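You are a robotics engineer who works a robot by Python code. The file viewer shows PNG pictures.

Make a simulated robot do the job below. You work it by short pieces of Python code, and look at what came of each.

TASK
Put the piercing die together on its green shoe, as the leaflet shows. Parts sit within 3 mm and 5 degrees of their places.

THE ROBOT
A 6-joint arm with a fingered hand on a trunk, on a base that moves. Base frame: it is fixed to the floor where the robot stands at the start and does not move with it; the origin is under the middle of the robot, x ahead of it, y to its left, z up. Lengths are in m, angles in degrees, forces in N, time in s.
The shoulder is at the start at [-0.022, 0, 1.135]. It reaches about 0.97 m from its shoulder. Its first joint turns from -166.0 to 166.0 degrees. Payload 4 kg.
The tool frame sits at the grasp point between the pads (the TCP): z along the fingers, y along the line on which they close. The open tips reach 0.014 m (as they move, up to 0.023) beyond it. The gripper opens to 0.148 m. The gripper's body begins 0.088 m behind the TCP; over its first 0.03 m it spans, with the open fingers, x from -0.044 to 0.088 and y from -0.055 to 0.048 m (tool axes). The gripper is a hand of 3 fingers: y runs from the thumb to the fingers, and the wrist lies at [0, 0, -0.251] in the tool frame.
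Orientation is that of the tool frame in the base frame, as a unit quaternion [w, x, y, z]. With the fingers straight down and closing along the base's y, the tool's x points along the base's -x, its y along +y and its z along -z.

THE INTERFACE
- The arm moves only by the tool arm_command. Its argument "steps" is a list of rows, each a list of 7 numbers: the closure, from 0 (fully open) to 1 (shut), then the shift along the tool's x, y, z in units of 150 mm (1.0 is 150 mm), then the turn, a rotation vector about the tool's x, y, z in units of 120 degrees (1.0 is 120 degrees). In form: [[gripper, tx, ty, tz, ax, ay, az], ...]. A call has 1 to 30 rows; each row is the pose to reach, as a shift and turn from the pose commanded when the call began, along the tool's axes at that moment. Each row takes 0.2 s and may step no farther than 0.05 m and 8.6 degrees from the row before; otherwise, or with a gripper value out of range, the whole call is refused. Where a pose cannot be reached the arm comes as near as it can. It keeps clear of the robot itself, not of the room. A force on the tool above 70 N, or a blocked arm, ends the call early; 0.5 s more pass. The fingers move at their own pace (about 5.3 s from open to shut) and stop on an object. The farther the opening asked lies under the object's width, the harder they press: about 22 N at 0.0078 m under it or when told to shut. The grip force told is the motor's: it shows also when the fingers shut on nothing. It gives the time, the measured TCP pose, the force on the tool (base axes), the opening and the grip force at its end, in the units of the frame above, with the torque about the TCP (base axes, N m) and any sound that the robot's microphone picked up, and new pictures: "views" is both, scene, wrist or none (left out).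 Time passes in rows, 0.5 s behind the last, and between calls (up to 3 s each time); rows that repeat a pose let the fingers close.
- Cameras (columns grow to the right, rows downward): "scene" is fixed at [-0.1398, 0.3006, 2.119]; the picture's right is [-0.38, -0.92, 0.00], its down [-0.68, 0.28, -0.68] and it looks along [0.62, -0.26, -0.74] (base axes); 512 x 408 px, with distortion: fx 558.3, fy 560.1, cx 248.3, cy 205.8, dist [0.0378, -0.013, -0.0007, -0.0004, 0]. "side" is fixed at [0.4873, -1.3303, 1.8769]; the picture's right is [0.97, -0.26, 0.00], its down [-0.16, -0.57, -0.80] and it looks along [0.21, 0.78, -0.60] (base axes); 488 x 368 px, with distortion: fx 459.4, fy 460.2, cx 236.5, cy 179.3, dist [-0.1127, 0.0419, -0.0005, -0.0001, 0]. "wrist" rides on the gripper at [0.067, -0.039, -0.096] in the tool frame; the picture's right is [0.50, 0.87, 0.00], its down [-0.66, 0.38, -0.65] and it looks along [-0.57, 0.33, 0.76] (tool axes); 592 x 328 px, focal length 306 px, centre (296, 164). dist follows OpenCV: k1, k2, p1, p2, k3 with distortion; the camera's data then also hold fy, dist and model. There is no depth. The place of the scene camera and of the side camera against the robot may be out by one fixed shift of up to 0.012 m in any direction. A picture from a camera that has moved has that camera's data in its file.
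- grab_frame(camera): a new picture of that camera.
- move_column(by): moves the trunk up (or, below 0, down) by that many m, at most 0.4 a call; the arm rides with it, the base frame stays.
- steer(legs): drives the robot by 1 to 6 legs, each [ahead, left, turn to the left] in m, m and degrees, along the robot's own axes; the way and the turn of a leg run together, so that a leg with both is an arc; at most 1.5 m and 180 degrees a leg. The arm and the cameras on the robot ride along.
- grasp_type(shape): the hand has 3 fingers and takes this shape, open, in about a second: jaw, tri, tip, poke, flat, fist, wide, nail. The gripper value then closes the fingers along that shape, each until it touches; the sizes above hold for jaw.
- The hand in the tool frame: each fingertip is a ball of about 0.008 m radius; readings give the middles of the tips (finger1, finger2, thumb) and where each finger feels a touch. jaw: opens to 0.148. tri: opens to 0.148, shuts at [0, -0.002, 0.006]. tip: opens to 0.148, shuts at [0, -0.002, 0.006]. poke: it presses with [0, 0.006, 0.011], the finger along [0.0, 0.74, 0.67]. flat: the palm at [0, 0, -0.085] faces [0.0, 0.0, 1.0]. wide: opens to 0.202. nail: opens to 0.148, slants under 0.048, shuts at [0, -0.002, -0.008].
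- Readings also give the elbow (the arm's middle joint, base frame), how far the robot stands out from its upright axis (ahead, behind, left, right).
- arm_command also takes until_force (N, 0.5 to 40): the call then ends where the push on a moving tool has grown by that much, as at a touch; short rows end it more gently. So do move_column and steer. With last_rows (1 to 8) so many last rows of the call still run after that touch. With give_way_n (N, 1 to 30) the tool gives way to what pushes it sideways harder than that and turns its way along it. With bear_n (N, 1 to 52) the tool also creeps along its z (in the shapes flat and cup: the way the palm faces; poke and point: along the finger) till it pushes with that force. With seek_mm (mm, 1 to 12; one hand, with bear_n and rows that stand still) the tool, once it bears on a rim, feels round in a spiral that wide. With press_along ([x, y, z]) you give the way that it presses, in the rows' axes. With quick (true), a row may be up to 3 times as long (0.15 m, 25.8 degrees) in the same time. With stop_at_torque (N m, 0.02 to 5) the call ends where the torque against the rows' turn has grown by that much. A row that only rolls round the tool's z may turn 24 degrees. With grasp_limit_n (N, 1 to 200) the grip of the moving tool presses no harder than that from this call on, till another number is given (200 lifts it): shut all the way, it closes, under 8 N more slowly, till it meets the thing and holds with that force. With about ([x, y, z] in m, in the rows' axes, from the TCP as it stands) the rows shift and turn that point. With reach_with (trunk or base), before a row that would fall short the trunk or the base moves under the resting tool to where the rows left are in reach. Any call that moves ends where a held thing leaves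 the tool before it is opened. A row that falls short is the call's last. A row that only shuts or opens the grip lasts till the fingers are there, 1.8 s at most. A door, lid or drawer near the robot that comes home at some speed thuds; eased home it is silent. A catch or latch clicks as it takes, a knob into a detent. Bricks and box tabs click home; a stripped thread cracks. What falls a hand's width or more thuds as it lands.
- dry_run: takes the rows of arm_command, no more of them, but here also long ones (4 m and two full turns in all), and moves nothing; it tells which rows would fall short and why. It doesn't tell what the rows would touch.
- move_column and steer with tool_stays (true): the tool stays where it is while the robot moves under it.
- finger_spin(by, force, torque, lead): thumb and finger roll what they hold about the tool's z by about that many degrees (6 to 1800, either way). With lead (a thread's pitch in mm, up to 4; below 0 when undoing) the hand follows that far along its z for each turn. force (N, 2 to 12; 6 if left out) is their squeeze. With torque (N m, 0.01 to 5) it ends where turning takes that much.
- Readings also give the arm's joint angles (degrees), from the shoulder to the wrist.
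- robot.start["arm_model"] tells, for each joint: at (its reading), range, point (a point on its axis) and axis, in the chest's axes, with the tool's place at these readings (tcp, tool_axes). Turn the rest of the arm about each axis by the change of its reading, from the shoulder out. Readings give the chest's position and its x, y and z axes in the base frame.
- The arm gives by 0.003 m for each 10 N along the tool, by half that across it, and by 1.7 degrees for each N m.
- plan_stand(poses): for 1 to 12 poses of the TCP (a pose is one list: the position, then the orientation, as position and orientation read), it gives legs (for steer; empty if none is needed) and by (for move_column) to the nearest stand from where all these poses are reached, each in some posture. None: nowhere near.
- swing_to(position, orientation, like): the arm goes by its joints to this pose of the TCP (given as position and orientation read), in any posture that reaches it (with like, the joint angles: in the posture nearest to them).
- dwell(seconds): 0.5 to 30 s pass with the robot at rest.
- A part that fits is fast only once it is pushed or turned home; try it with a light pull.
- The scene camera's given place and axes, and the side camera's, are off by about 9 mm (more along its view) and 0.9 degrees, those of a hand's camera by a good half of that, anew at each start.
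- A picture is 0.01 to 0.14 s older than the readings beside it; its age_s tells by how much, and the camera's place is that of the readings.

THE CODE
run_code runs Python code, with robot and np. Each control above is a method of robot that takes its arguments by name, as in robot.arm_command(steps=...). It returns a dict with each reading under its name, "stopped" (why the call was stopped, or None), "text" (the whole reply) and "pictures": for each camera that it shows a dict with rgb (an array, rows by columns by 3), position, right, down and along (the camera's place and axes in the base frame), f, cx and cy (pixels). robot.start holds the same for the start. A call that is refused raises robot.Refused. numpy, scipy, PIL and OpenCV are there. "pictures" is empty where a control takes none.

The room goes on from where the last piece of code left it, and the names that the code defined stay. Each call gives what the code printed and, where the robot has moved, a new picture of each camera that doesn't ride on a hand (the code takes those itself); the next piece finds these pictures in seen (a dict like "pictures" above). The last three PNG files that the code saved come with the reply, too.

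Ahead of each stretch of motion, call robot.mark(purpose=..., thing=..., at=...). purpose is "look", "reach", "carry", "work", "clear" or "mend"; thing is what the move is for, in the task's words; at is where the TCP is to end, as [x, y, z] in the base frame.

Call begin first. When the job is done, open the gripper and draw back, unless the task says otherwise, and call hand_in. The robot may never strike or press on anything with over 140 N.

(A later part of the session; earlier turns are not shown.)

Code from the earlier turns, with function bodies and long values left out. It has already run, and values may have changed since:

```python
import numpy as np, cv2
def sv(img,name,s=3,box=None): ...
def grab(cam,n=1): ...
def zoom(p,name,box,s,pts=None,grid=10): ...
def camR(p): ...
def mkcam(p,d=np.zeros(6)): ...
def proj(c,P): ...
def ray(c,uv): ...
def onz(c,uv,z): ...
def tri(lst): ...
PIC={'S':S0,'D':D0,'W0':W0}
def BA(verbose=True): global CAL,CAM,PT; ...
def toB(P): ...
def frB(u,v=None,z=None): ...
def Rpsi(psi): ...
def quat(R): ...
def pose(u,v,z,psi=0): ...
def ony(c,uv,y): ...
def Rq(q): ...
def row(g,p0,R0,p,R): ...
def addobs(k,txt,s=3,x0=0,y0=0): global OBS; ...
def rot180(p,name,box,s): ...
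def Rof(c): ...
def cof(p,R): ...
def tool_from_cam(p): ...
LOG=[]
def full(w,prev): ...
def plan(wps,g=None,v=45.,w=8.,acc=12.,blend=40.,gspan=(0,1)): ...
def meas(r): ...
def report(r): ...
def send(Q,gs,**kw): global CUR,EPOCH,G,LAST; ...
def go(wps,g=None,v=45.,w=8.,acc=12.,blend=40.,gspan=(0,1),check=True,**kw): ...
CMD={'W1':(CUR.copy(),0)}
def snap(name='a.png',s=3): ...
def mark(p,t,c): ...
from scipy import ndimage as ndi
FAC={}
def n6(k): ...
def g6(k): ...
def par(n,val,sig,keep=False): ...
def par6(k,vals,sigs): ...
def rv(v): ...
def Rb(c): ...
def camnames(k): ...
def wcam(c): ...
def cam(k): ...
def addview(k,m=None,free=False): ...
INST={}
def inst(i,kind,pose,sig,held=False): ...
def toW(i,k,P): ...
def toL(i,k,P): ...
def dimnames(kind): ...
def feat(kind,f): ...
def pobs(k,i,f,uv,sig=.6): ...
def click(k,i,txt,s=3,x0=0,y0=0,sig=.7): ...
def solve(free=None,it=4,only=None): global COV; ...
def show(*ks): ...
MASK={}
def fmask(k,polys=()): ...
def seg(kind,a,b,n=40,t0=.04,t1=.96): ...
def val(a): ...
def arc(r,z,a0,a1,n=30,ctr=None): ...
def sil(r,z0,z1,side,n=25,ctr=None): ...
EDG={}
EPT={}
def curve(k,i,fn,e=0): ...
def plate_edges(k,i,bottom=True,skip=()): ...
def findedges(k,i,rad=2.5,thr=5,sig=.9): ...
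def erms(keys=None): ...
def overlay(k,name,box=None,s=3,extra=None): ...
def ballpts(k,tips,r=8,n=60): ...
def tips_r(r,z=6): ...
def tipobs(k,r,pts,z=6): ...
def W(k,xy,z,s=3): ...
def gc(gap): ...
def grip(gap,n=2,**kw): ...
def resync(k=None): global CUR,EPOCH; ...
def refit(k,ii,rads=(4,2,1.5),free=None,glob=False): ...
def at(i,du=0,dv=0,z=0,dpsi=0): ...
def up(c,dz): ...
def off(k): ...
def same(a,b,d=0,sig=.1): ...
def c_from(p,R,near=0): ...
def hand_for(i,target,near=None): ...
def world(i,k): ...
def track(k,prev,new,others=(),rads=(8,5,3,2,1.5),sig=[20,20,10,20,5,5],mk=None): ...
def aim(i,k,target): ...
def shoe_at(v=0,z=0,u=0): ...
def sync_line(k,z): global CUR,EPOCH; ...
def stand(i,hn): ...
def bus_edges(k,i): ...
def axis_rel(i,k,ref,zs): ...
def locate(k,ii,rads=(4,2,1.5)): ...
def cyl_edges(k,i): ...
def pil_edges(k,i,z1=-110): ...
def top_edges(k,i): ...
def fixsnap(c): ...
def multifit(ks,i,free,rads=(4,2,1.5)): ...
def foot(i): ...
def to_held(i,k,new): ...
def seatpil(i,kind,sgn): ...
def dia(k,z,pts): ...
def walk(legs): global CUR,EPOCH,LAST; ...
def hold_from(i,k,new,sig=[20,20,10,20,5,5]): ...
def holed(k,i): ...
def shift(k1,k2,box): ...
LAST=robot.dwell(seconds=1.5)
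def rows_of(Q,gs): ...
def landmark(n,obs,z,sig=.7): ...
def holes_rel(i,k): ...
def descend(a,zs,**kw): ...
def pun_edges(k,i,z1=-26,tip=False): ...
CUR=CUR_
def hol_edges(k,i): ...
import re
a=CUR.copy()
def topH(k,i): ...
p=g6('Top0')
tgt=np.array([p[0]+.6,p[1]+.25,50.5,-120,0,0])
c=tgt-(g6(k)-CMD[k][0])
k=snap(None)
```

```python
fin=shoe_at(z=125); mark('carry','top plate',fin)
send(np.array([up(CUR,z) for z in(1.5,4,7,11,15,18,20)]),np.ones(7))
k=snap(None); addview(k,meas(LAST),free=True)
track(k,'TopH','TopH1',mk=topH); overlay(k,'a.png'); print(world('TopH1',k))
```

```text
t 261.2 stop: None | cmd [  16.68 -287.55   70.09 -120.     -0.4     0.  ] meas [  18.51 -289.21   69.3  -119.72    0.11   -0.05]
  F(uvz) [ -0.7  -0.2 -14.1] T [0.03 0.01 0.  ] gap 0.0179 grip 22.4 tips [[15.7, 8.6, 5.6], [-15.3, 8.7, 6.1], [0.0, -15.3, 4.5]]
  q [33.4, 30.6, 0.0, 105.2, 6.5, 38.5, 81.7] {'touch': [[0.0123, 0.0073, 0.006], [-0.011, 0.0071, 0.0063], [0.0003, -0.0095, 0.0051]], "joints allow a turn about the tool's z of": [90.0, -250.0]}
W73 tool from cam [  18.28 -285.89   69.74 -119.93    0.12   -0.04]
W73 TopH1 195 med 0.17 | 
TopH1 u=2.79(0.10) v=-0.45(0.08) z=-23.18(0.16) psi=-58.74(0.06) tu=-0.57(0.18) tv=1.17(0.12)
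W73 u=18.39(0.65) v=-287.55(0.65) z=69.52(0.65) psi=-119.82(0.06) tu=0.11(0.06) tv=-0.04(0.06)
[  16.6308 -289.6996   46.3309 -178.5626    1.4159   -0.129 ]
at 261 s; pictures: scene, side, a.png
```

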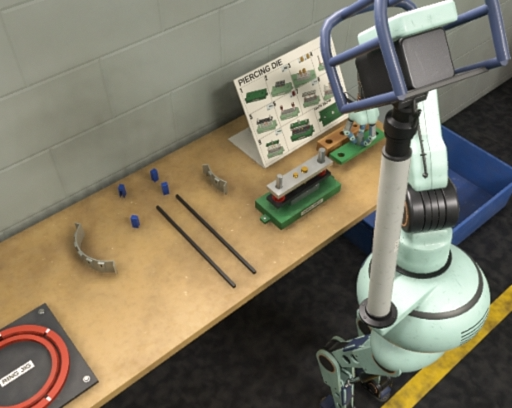

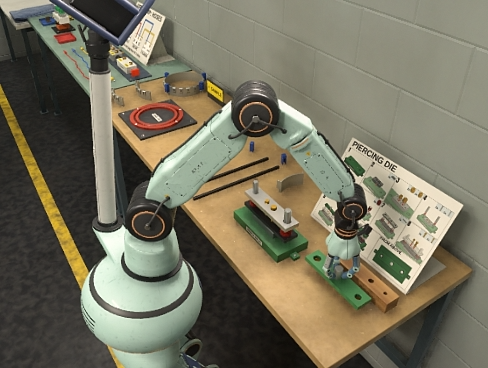

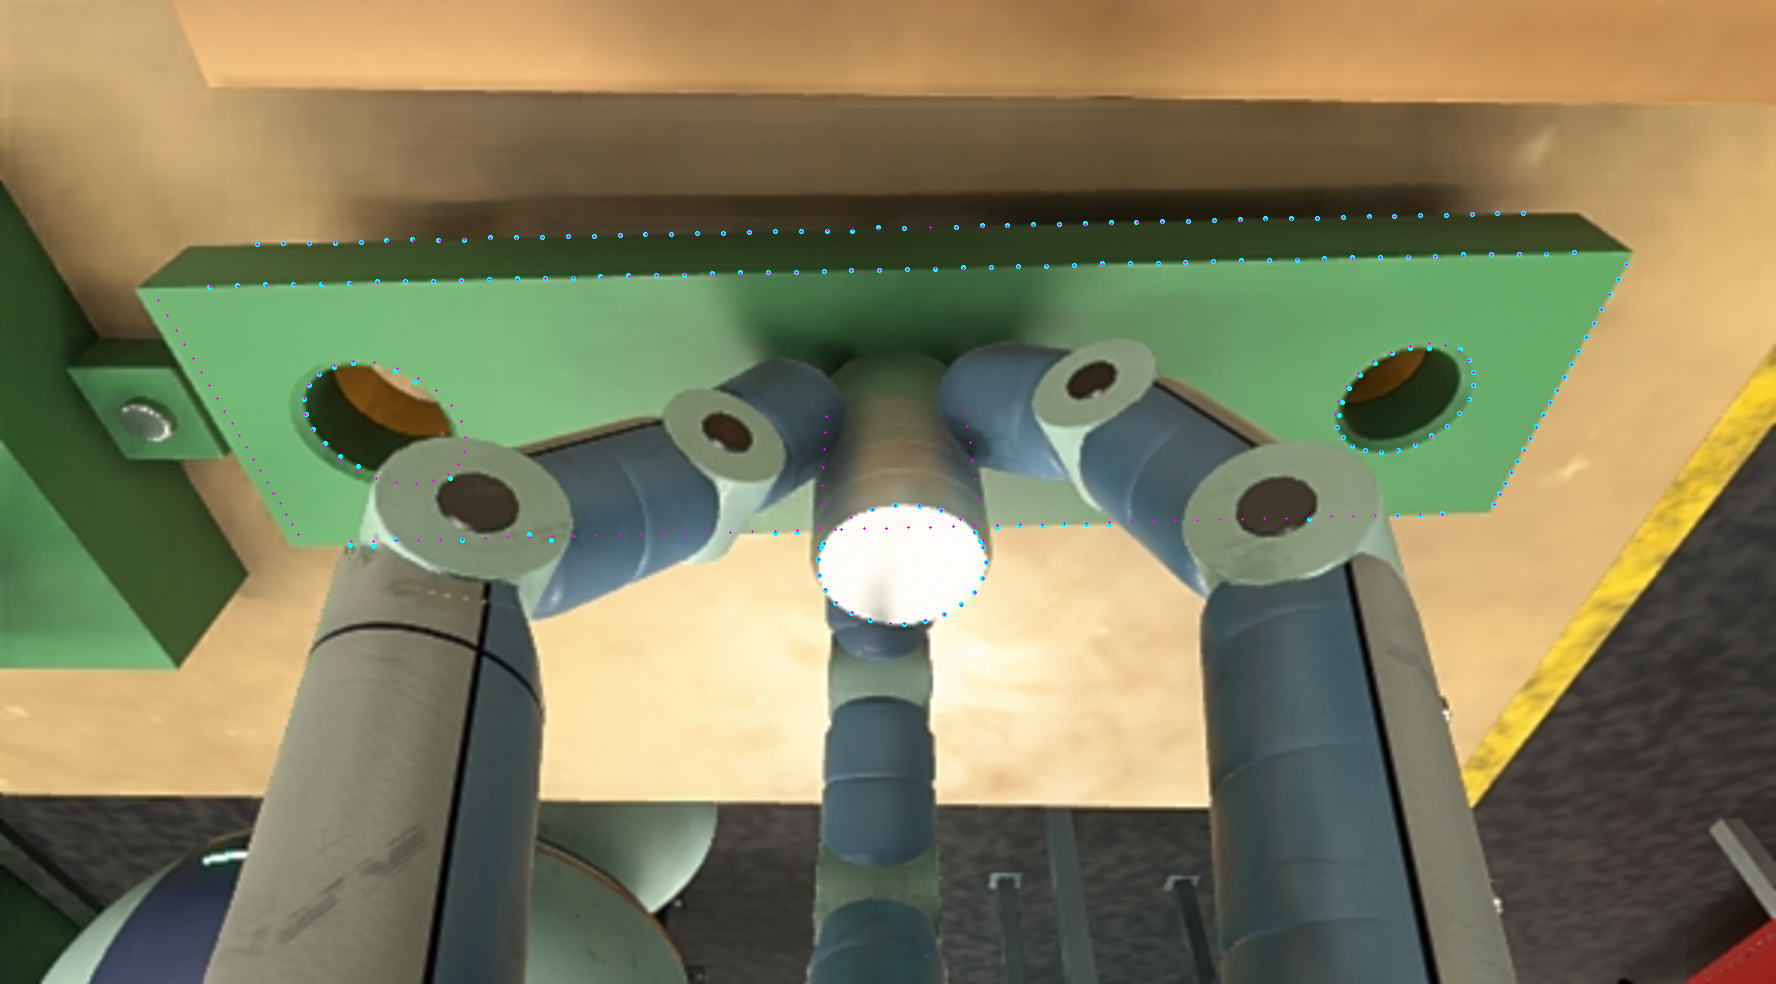

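```python
def topE(k,i): return plate_edges(k,i)+[arc('top.R','top.H',-180,170,24)]
del FAC['ed:W73:TopH1']; EDG[(k,'TopH1')]=topE(k,'TopH1')
click(k,'TopH1','RN 137,289;LN 1632,251;LF 1491,511;RF 289,546;sh 902,562'); solve(free=n6('TopH1')); show('TopH1')
refit(k,['TopH1'],rads=(2,1.5,1.5),free=n6('TopH1')); show('TopH1'); print(world('TopH1',k)); overlay(k,'a.png')
print(hand_for('TopH1',np.r_[-7.3,2.3,197,0,0,0],near=60))
```

```text
TopH1 u=2.03(0.21) v=0.06(0.21) z=-22.07(0.24) psi=-58.94(0.13) tu=-1.37(0.44) tv=1.31(0.29)
W73 TopH1 175 med 0.16 | 
TopH1 u=2.10(0.10) v=-0.06(0.08) z=-21.81(0.09) psi=-58.99(0.05) tu=-1.03(0.15) tv=1.53(0.11)
[  17.3159 -289.2984   47.7028 -178.8164    1.9535    0.0906]
[ -8.3959  -0.1722 218.7472  58.9946   1.8435   0.0971]
at 261 s; pictures: a.png
```

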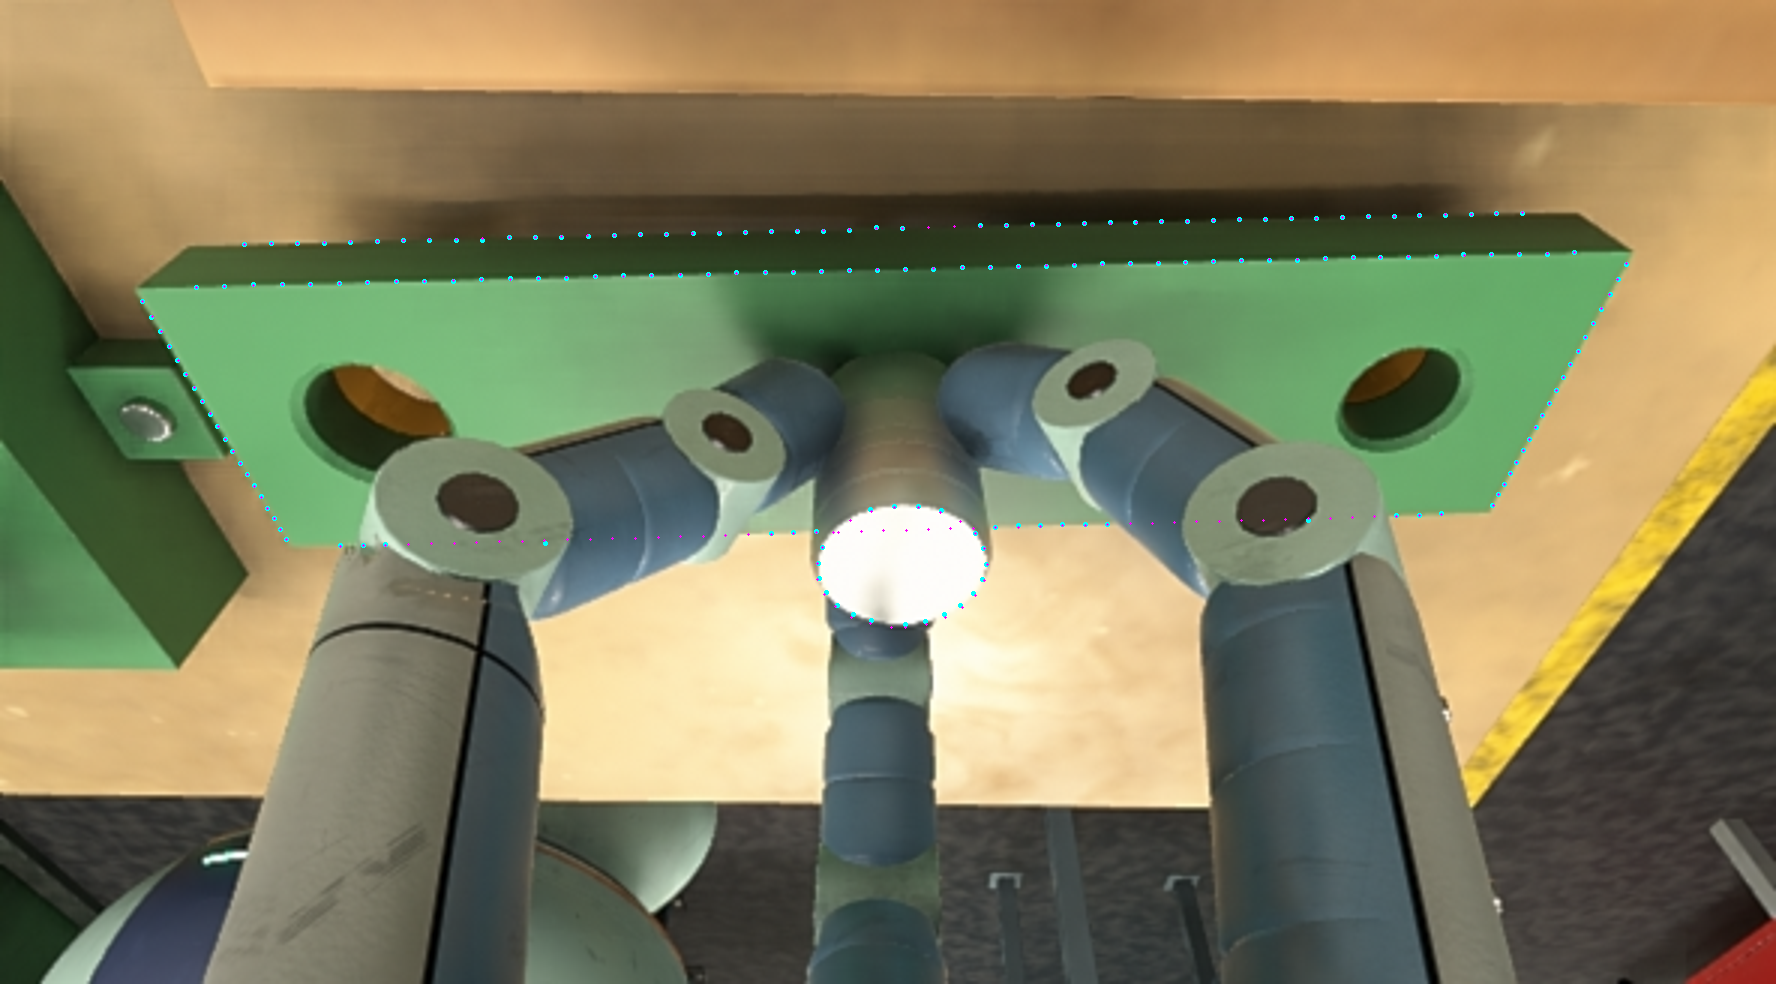

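```python
c=hand_for('TopH1',np.r_[-7.3,2.3,197,0,0,0],near=60)+np.array([0,0,0,-.2,-.5,0.05]); print(c)
wps=[up(CUR,55),np.r_[12,-268,238,-65,0,0],c+np.array([1,-22,18,-10,0,0]),c]
Q,_=plan(wps,v=32,w=8.4,acc=8,blend=25); print(len(Q))
# clearance of the swept plate to the die set and rack
for q in Q:
    l=g6('TopH1'); R=Rb(q)@Rb(l); t=q[:3]+Rb(q)@l[:3]
    P=np.array([[u,v,-24] for u in(-26,0,26) for v in np.linspace(-110,110,23)])@R.T+t
    m=(np.abs(P[:,0]+8)<45)&(np.abs(P[:,1]-3)<130); r=(P[:,0]>55)&(P[:,1]<-160)
    print(q[:4].round(0),'die %.0f'%(P[m,2].min()-159 if m.any() else 999),'rack %.0f'%(P[r,2].min()-45 if r.any() else 999))
```

```text
[ -8.3959  -0.1722 218.7472  58.7946   1.3435   0.1471]
27
[  17. -288.   76. -120.] die 999 rack 999
[  17. -288.   89. -120.] die 999 rack 999
[  17. -287.  110. -120.] die 999 rack 999
[  16. -285.  137. -114.] die 999 rack 43
[  15. -282.  155. -105.] die 999 rack 61
[  15. -279.  172.  -97.] die 999 rack 78
[  14. -277.  188.  -89.] die 999 rack 94
[  13. -274.  205.  -81.] die 999 rack 111
[  13. -270.  221.  -73.] die 999 rack 127
[  12. -262.  232.  -65.] die 999 rack 138
[  11. -250.  237.  -57.] die 999 rack 143
[   9. -232.  238.  -49.] die 999 rack 143
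[   8. -215.  238.  -40.] die 999 rack 143
[   6. -197.  238.  -32.] die 999 rack 143
[   5. -180.  238.  -24.] die 999 rack 143
[   4. -162.  237.  -16.] die 999 rack 143
[   2. -145.  237.   -8.] die 32 rack 999
[   1. -127.  237.    0.] die 31 rack 999
[  -1. -109.  237.    8.] die 31 rack 999
[ -2. -92. 237.  17.] die 31 rack 999
[ -3. -74. 237.  25.] die 31 rack 999
[ -5. -57. 237.  33.] die 31 rack 999
[ -6. -39. 237.  41.] die 30 rack 999
[ -7. -23. 234.  48.] die 28 rack 999
[ -8. -11. 228.  54.] die 22 rack 999
[ -8.  -3. 221.  57.] die 16 rack 999
[ -8.  -0. 219.  59.] die 13 rack 999
at 261 s; pictures: none, as the robot has not moved
```

```python
go(wps,v=32,w=8.4,acc=8,blend=25)
k=snap('b.png'); addview(k,meas(LAST),free=True)
track(k,'TopH1','TopH2',mk=topE); overlay(k,'a.png'); print(world('TopH2',k))
```

```text
rows 27
t 267.1 stop: None | cmd [ -8.4   -0.17 218.75  58.79   1.34   0.15] meas [ -7.71  -0.55 219.5   58.66   1.89   0.28]
  F(uvz) [  0.6  -0.5 -14.1] T [-0.11  0.05 -0.03] gap 0.0175 grip 22.1 tips [[16.3, 9.7, 6.7], [-15.3, 8.7, 6.1], [-0.2, -14.3, 5.6]]
  q [-1.4, 2.5, 0.0, 118.5, 2.2, 52.3, -58.6] {'touch': [[0.0115, 0.0079, 0.0061], [-0.0105, 0.0083, 0.0061], [-0.0006, -0.0097, 0.0051]], "joints allow a turn about the tool's z of": [230.0, -110.0]}
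W74 tool from cam [ -8.6    0.81 219.29  58.8    1.9    0.38]
W74 TopH2 170 med 0.13 | 
TopH2 u=2.47(0.11) v=-0.15(0.09) z=-21.84(0.09) psi=-58.70(0.06) tu=-1.58(0.17) tv=2.27(0.12)
W74 u=-8.15(0.65) v=0.13(0.65) z=219.39(0.65) psi=58.73(0.06) tu=1.90(0.06) tv=0.33(0.06)
[ -6.8726   2.8892 197.6243   0.0329  -0.8685   0.1568]
at 267 s; pictures: scene, side, b.png, a.png
```

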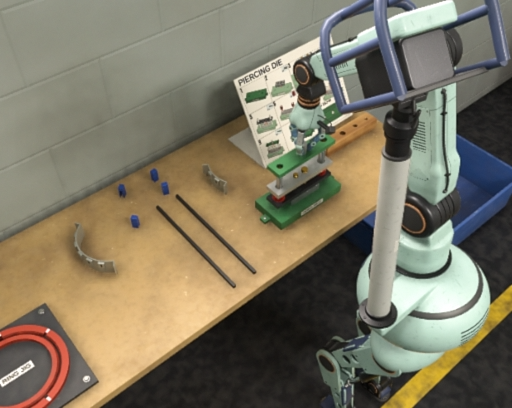

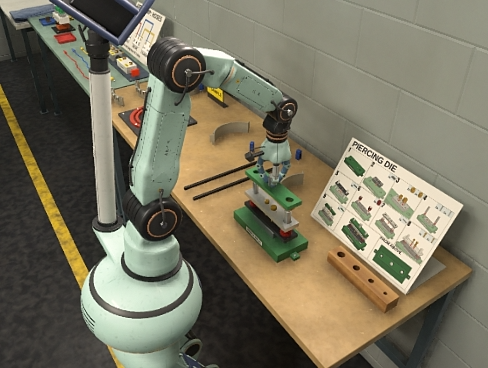

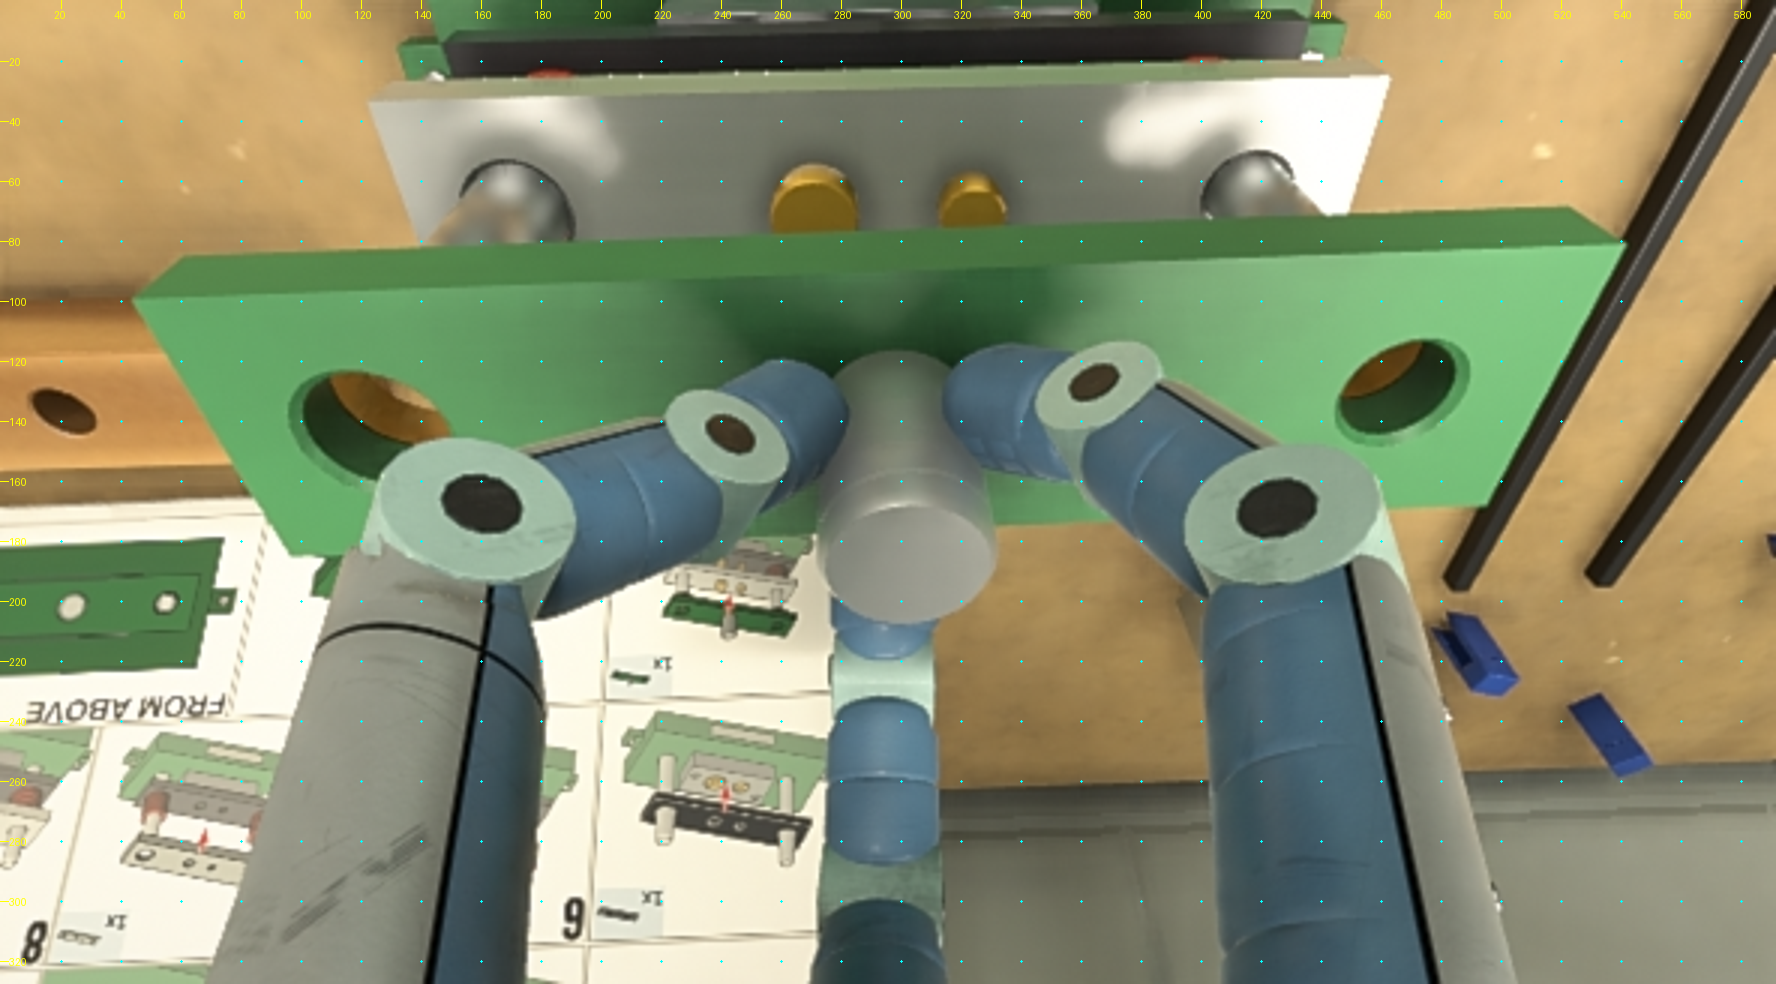

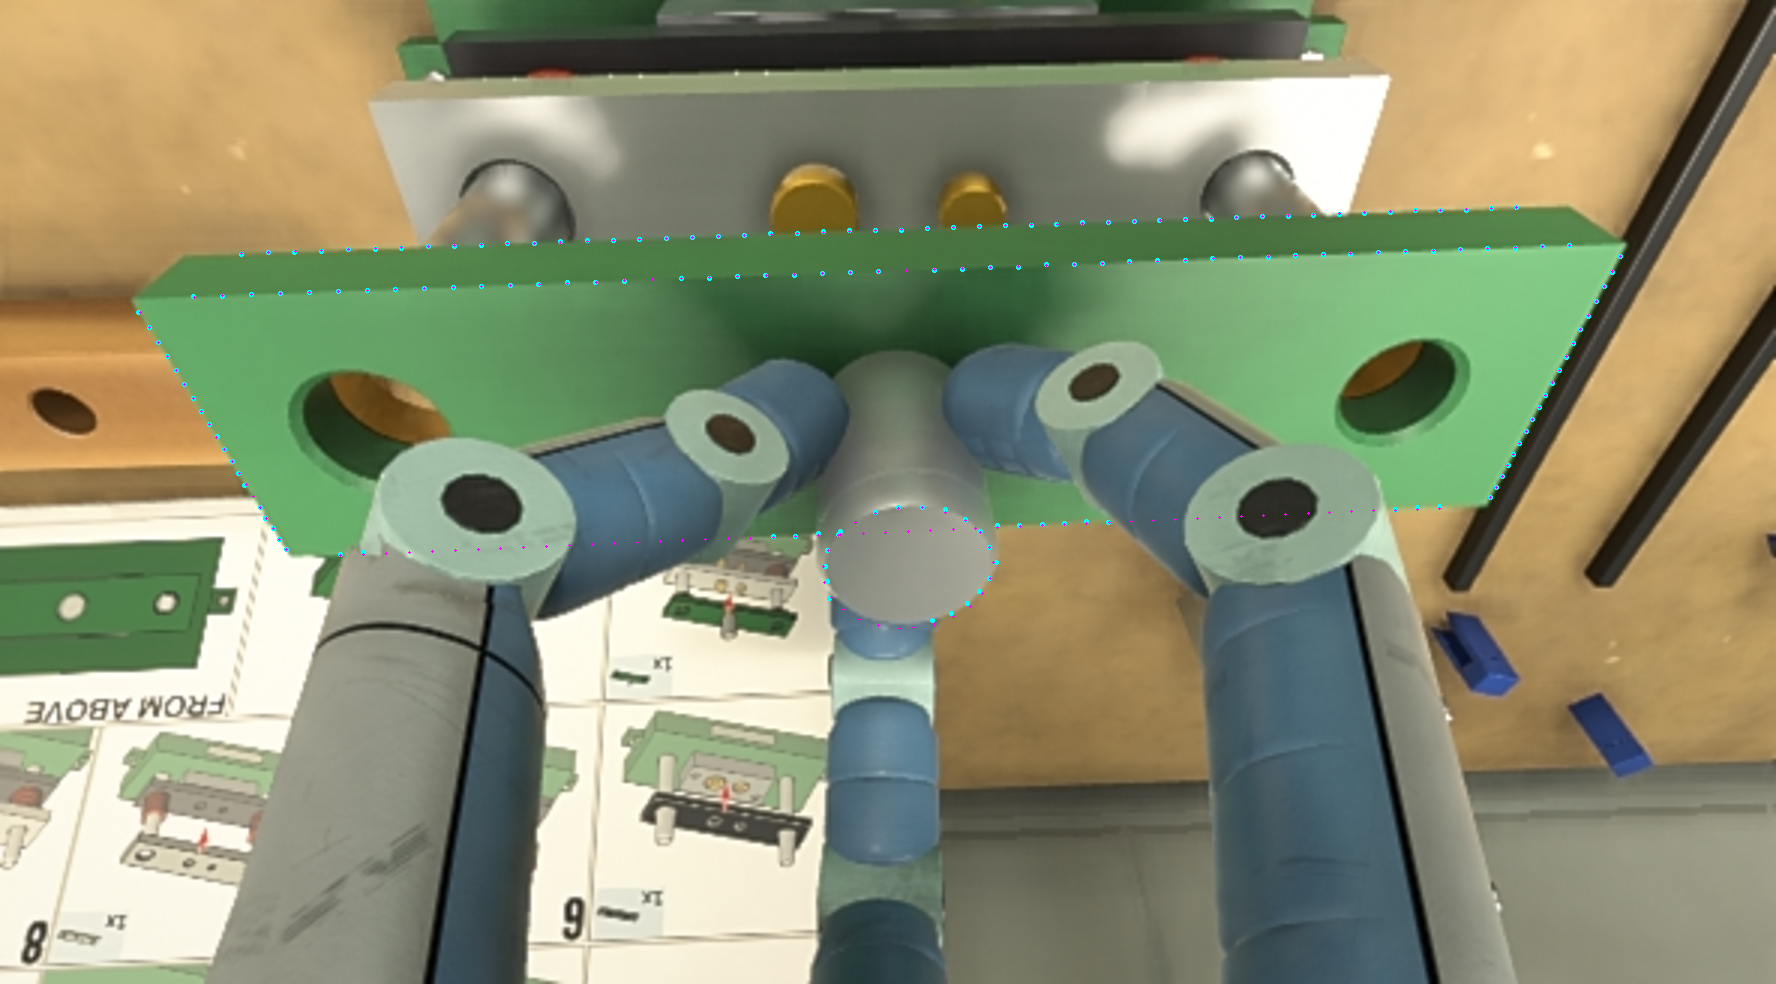

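```python
import cv2
def mask_top(k,i,ii):
    P=proj(cam(k),toW(i,k,[feat('top',f+b) for f in('LF','LN','RF','RN') for b in('','b')]))
    m=np.zeros((328,592),np.uint8); cv2.fillConvexPoly(m,cv2.convexHull(P.round().astype(np.int32)),1); m=ndi.binary_dilation(m,iterations=3)
    for j in ii: MASK[(k,j)]=m
ii=['HolS2','PilRS','PilLS']; mask_top(k,'TopH2',ii+['StrS'])
EDG[(k,'HolS2')]=plate_edges(k,'HolS2')+[arc('hol.r'+f,0,-120,120,24,ctr=lambda f=f:feat('hol',f)) for f in('pR','pL')]
EDG[(k,'PilRS')]=pil_edges(k,'PilRS',-40); EDG[(k,'PilLS')]=pil_edges(k,'PilLS',-40)
click(k,'HolS2','RN 369,102;LN 1390,75'); solve(free=n6(k)); show(k)
refit(k,ii,rads=(2,1.5,1.2)); show(k); overlay(k,'a.png',(100,0,500,120),4)
print(world('TopH2',k))
print(toW('TopH2',k,[[0,85,-24],[0,-85,-24]])); print(g6('PilLS'),g6('PilRS'),g6('HolS2'))
# pillar tops as last seen from close by, relative to the holder
for kk,i in(('W65','PilLS'),('W65','PilRS'),('W70','PilRS')):
    inst('tmp',INST[i][0],g6(i),[2,2,.3,.01,.5,.5]); EDG[(kk,'tmp')]=EDG[(kk,i)]
    for _ in range(2): findedges(kk,'tmp',rad=1.5); solve(free=n6('tmp'))
    print(kk,i,g6('tmp').round(2)); del FAC['ed:%s:tmp'%kk],EDG[(kk,'tmp')],EPT[(kk,'tmp')]
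kd=fixsnap('D'); pts=np.vstack([toW('TopH2',k,[feat('top',f) for f in('pL','pR','LF','LN','RF','RN')]),toW('HolS2',k,[feat('hol',f) for f in('LN','RF','RN')])])
zoom(PIC[kd],'b.png',(232,150,312,240),13,pts=proj(cam(kd),pts))
```

```text
W74 u=-7.51(0.29) v=-0.69(0.33) z=219.64(0.46) psi=58.73(0.06) tu=1.87(0.06) tv=0.32(0.06)
W74 HolS2 155 med 0.17 | W74 PilRS 22 med 0.30 | W74 PilLS 15 med 0.59 | 
W74 u=-7.21(0.13) v=-0.62(0.17) z=219.09(0.20) psi=58.81(0.04) tu=1.84(0.06) tv=0.30(0.06)
[ -5.9267   2.1127 197.3173   0.11    -0.9274   0.128 ]
[[ -6.145   86.713  171.9451]
 [ -5.8157 -83.2644 174.6959]]
[ -7.2474  86.8492 158.7196  -0.0346   0.5967   0.3763] [ -7.2774 -82.4798 158.7671  -0.0346   0.2997   0.4305] [ -7.1132   2.2585 114.8976  -0.0661  -0.0023   0.0114]
W65 PilLS [ -7.36  87.01 158.65  -0.03   0.04  -0.02]
W65 PilRS [ -7.51 -82.45 158.85  -0.03   0.37   0.33]
W70 PilRS [ -7.34 -82.62 158.87  -0.03   0.26   0.35]
at 267 s; pictures: a.png, b.png
```

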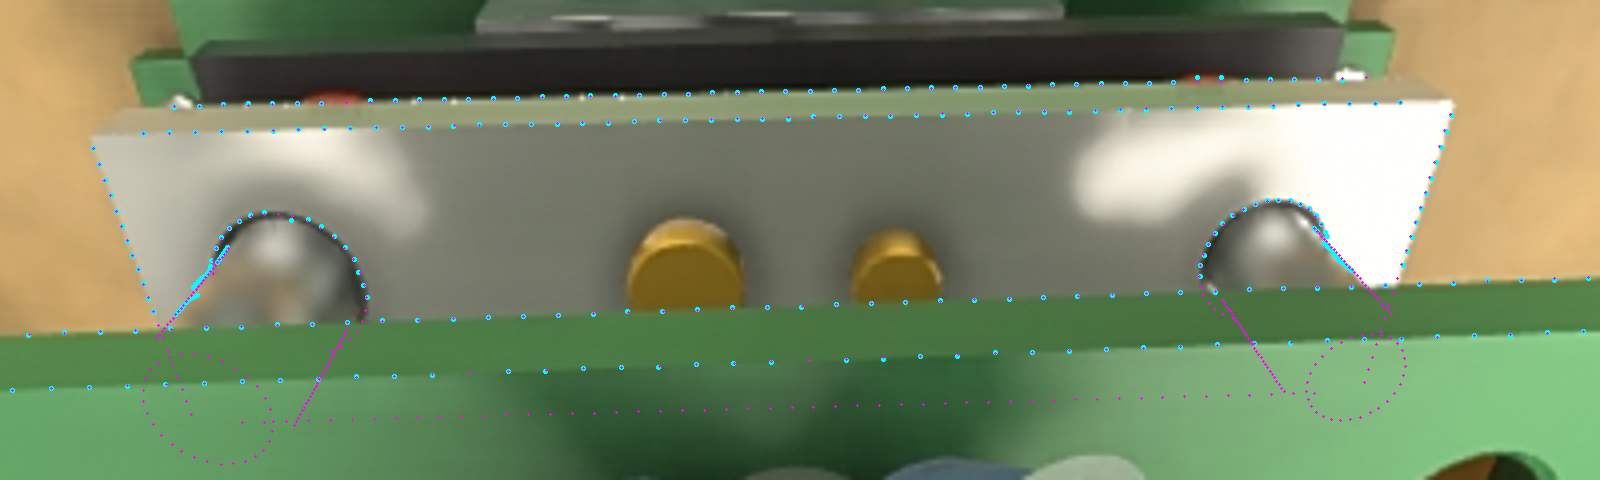

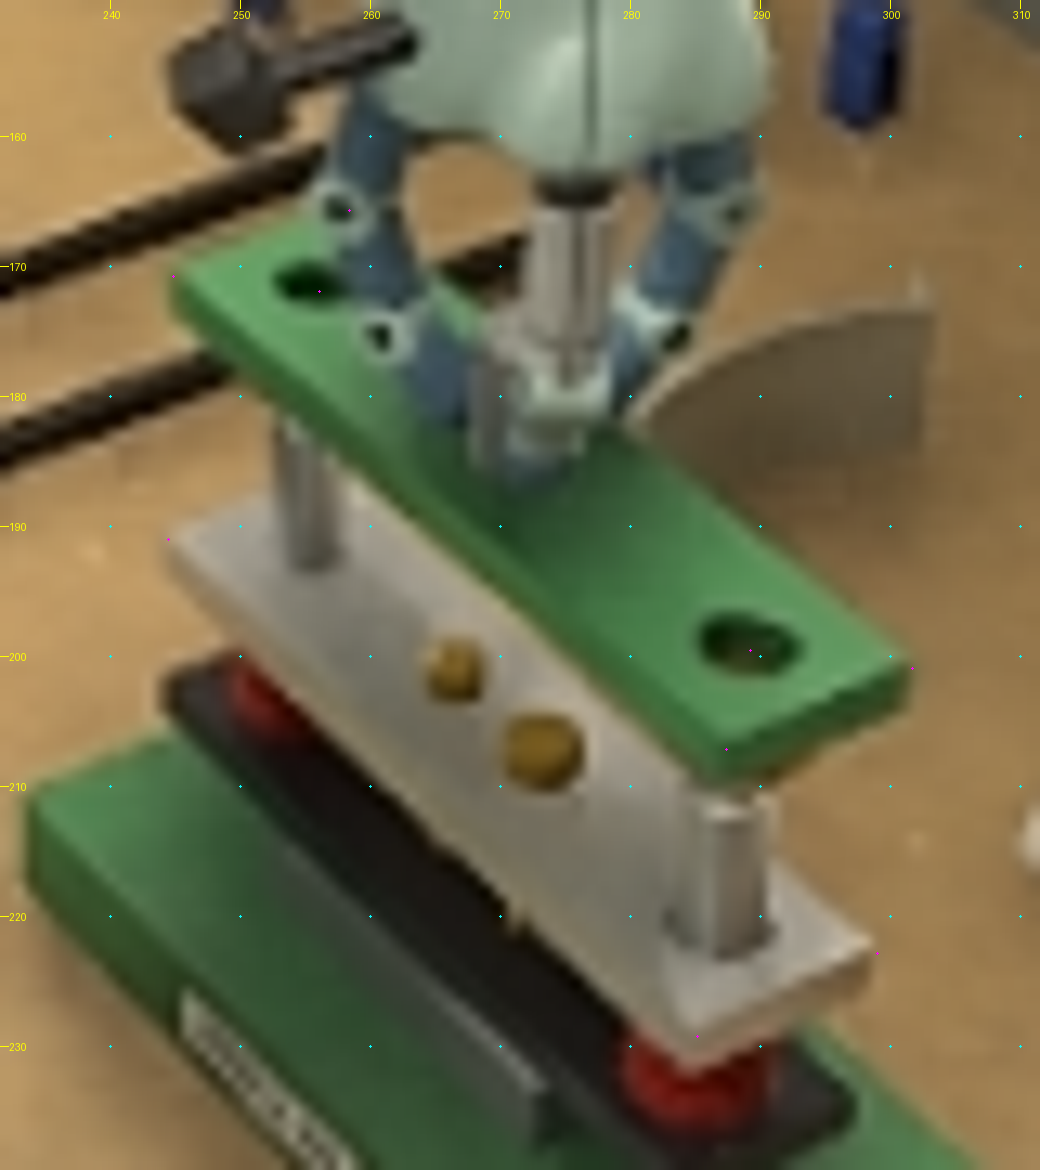

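```python
a=aim('TopH2',k,np.r_[-7.15,2.2,188,0,0.1,0]); print(a,CUR)
mark('carry','top plate',np.r_[a[:2],160.5])
descend(a,[(195,2.0),(166,4.5),(157,2.3)],until_force=8)
k=snap(None); addview(k,meas(LAST),free=True)
track(k,'TopH2','TopH3',mk=topE); overlay(k,'a.png'); print(world('TopH3',k))
```

```text
[ -9.6737  -0.4723 209.3744  58.6893   2.3712   0.0139] [ -8.3959  -0.1722 218.7472  58.7946   1.3435   0.1471]
rows 22
!! STOPPED: CUR needs a resync
t 272.3 stop: stopped in row 22: the force on the tool changed by as much as was asked; the commanded pose now lies on the row's line, as far along as the tool got | cmd [ -9.67  -0.47 157.    58.69   2.37   0.01] meas [ -9.2   -1.65 162.1   58.78   2.55   0.36]
  F(uvz) [ -0.3  -0.5 -11.4] T [-0.1  -0.01  0.04] gap 0.0175 grip 21.9 tips [[16.3, 9.7, 6.7], [-15.3, 8.7, 6.1], [-0.2, -14.3, 5.6]]
  q [-0.8, 7.8, 0.0, 122.9, 3.9, 42.5, -60.6] {'touch': [[0.0116, 0.0079, 0.0058], [-0.0109, 0.0079, 0.006], [0.0002, -0.0097, 0.0057]], "joints allow a turn about the tool's z of": [230.0, -110.0], 'stopped in row 22': "the force on the tool changed by as much as was asked; the commanded pose now lies on the row's line, as far along as the tool got"}
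W75 tool from cam [ -9.77   0.26 160.99  58.73   2.65   0.32]
W75 TopH3 168 med 0.16 | 
TopH3 u=2.40(0.12) v=-0.23(0.09) z=-21.73(0.10) psi=-58.86(0.06) tu=-1.65(0.17) tv=2.21(0.13)
W75 u=-9.49(0.65) v=-0.69(0.65) z=161.54(0.65) psi=58.75(0.06) tu=2.60(0.06) tv=0.34(0.06)
[ -8.1738   2.2226 139.911   -0.1055  -0.1399   0.0806]
at 272 s; pictures: scene, side, a.png
```

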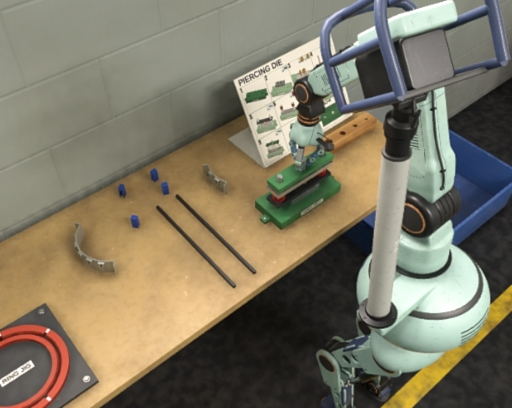

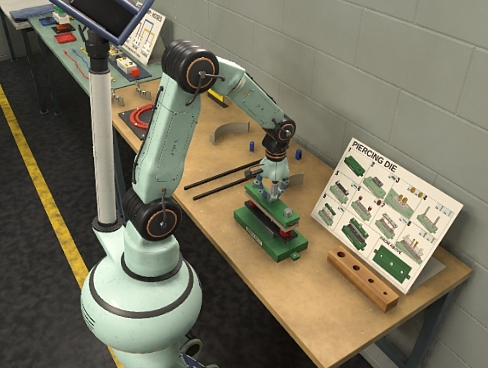

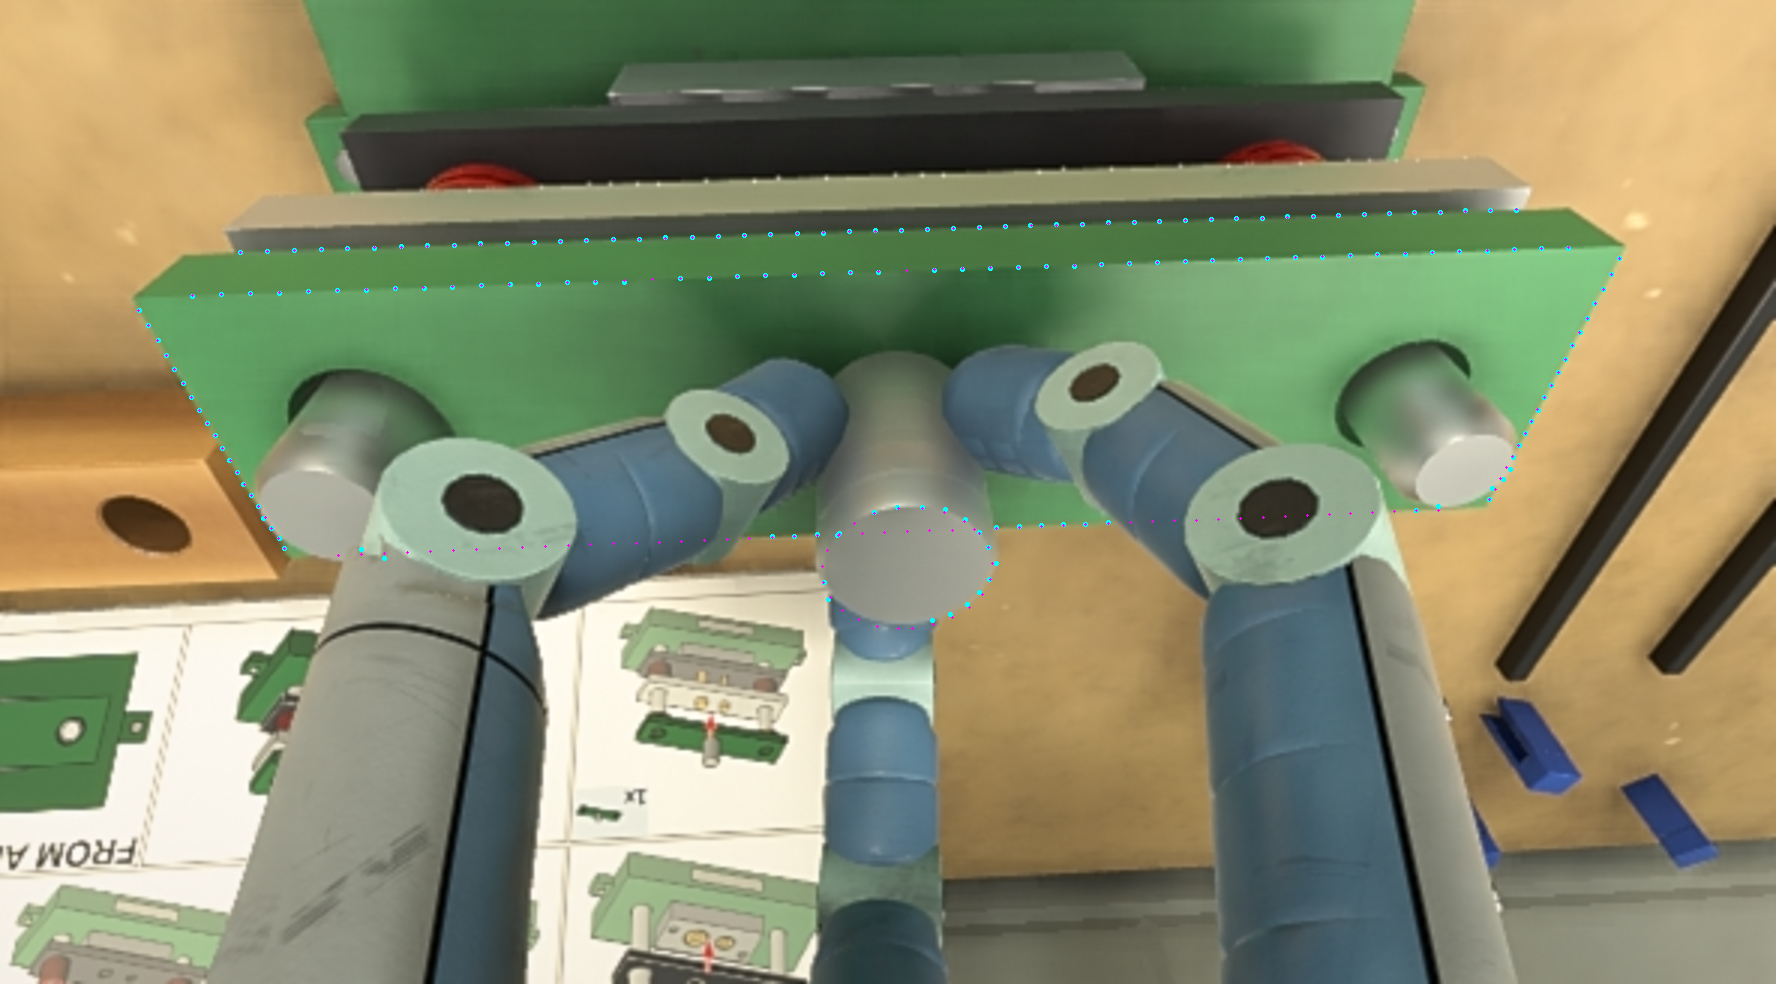

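```python
sync_line(k,161.3); wt=world('TopH3',k)
mark('clear','top plate',np.r_[-70,2,320])
grip(52,n=1)
k=snap(None); addview(k,meas(LAST),free=True)
inst('TopS','top',wt,[2,2,3,1,1,1]); EDG[(k,'TopS')]=topE(k,'TopS')
refit(k,['TopS'],rads=(4,2,1.5),free=n6('TopS'))
inst('HolS3','hol',g6('HolS2'),[.5,.5,1.5,.3,.3,.3])
EDG[(k,'HolS3')]=plate_edges(k,'HolS3'); mask_top(k,'TopS',['HolS3'])
EDG[(k,'PilRS')]=pil_edges(k,'PilRS',-16); EDG[(k,'PilLS')]=pil_edges(k,'PilLS',-16)
EDG[(k,'StrS')]=plate_edges(k,'StrS',skip=('L','R','F')); EDG[(k,'DieS')]=plate_edges(k,'DieS',skip=('L','R','F','N'))
refit(k,['TopS','HolS3','PilRS','PilLS','StrS','DieS'],rads=(3,2,1.5,1.2),free=n6('TopS')+n6('HolS3')); show(k,'TopS','HolS3','StrS','DieS','Shoe'); overlay(k,'a.png')
```

```text
t 274.0 stop: None | cmd [ -9.67  -0.47 161.3   58.69   2.37   0.01] meas [ -9.2   -1.65 161.9   58.78   2.86   0.22]
  F(uvz) [0.4 1.3 0.5] T [ 0.01 -0.03 -0.02] gap 0.0532 grip 0.0 tips [[28.9, 17.4, 5.4], [-29.9, 17.1, 5.9], [-0.5, -34.2, 6.0]]
  q [-0.7, 7.9, 0.0, 122.9, 4.1, 42.5, -60.9] {'mean force': [0.22, 0.0, -1.2], "joints allow a turn about the tool's z of": [230.0, -110.0]}
W76 tool from cam [ -9.65   0.55 160.76  58.72   2.77   0.27]
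W76 TopS 165 med 0.15 | 
W76 TopS 164 med 0.14 | W76 HolS3 100 med 0.22 | W76 PilRS 1 med 0.18 | W76 PilLS 25 med 0.47 | W76 StrS 93 med 0.13 | W76 DieS 50 med 0.17 | 
W76 u=-9.62(0.15) v=-1.56(0.21) z=160.95(0.43) psi=58.73(0.04) tu=2.81(0.06) tv=0.26(0.06)
TopS u=-8.33(0.16) v=1.56(0.24) z=139.52(0.44) psi=-0.15(0.08) tu=-0.14(0.11) tv=0.20(0.18)
HolS3 u=-7.49(0.38) v=2.26(0.50) z=114.72(0.94) psi=-0.10(0.13) tu=0.02(0.28) tv=0.34(0.25)
StrS u=-8.16(0.00) v=2.88(0.00) z=69.62(0.00) psi=-0.00(0.00) tu=0.01(0.00) tv=-0.01(0.00)
DieS u=-8.51(0.00) v=3.49(0.00) z=57.61(0.00) psi=-0.11(0.00) tu=-0.01(0.00) tv=0.00(0.00)
Shoe u=-8.28(0.00) v=3.25(0.00) z=35.49(0.00) psi=-0.03(0.00) tu=-0.00(0.00) tv=-0.01(0.00)
at 274 s; pictures: scene, side, a.png
```

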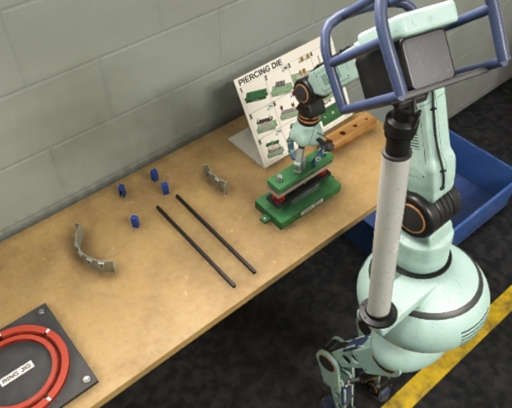

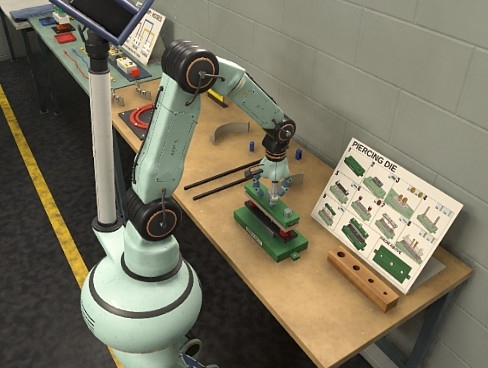

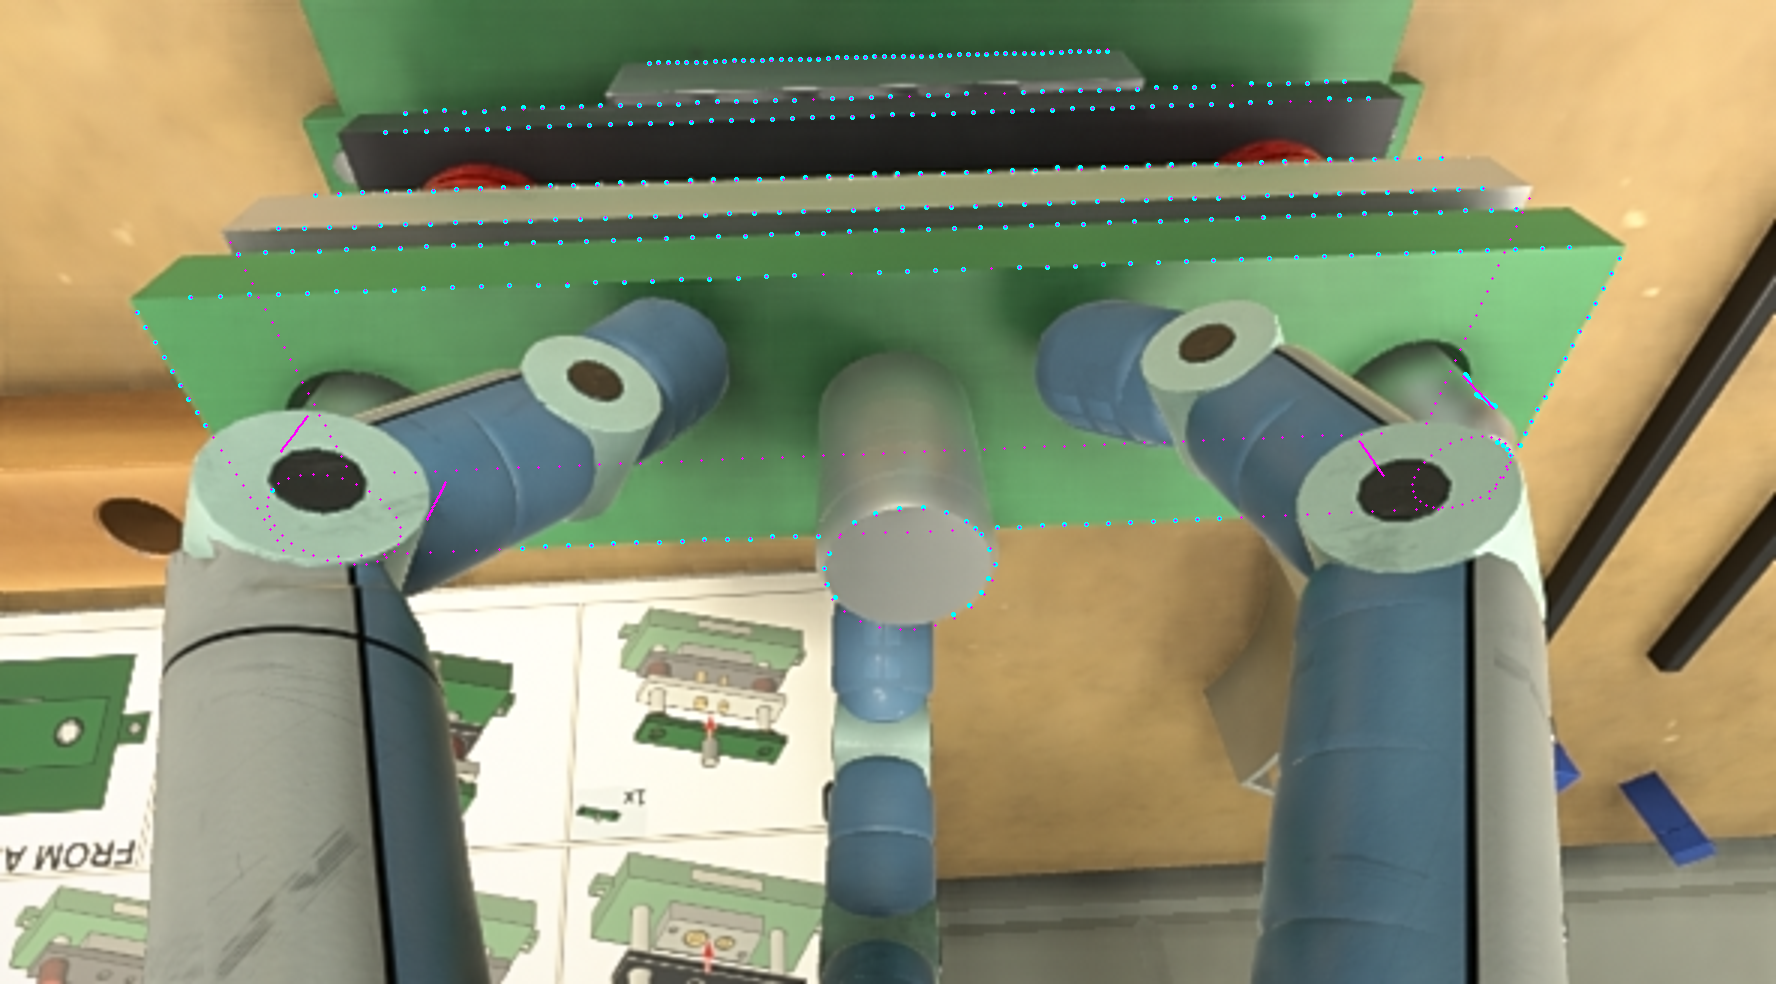

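```python
c=np.array([-90,2,275,60,0,0]); mark('clear','top plate',c)
go([np.r_[CUR[0],CUR[1]+1,245,59,1,0],c],g=0.,gspan=(.4,.9),v=35,acc=9,blend=35)
k=snap('a.png'); addview(k,meas(LAST),free=True)
kd=fixsnap('D'); zoom(PIC[kd],'b.png',(222,160,322,268),10,grid=0)
ks=fixsnap('S'); zoom(PIC[ks],'c.png',(245,125,355,235),10,grid=0)
```

```text
rows 9
t 276.3 stop: None | cmd [-90.   2. 275.  60.   0.   0.] meas [-89.02   0.55 275.3   60.06   0.56   0.13]
  F(uvz) [ 0.6 -0.4 -0.1] T [-0.01  0.04  0.04] gap 0.1428 grip 0.0 tips [[70.7, 40.9, 5.5], [-70.7, 42.2, 5.7], [-0.4, -79.7, 5.7]]
  q [-3.4, -13.6, 0.0, 126.6, 0.1, 60.0, -56.5] {"joints allow a turn about the tool's z of": [230.0, -110.0]}
W77 tool from cam [-89.97   1.92 275.9   59.93   0.52   0.07]
at 276 s; pictures: scene, side, a.png, b.png, c.png
```

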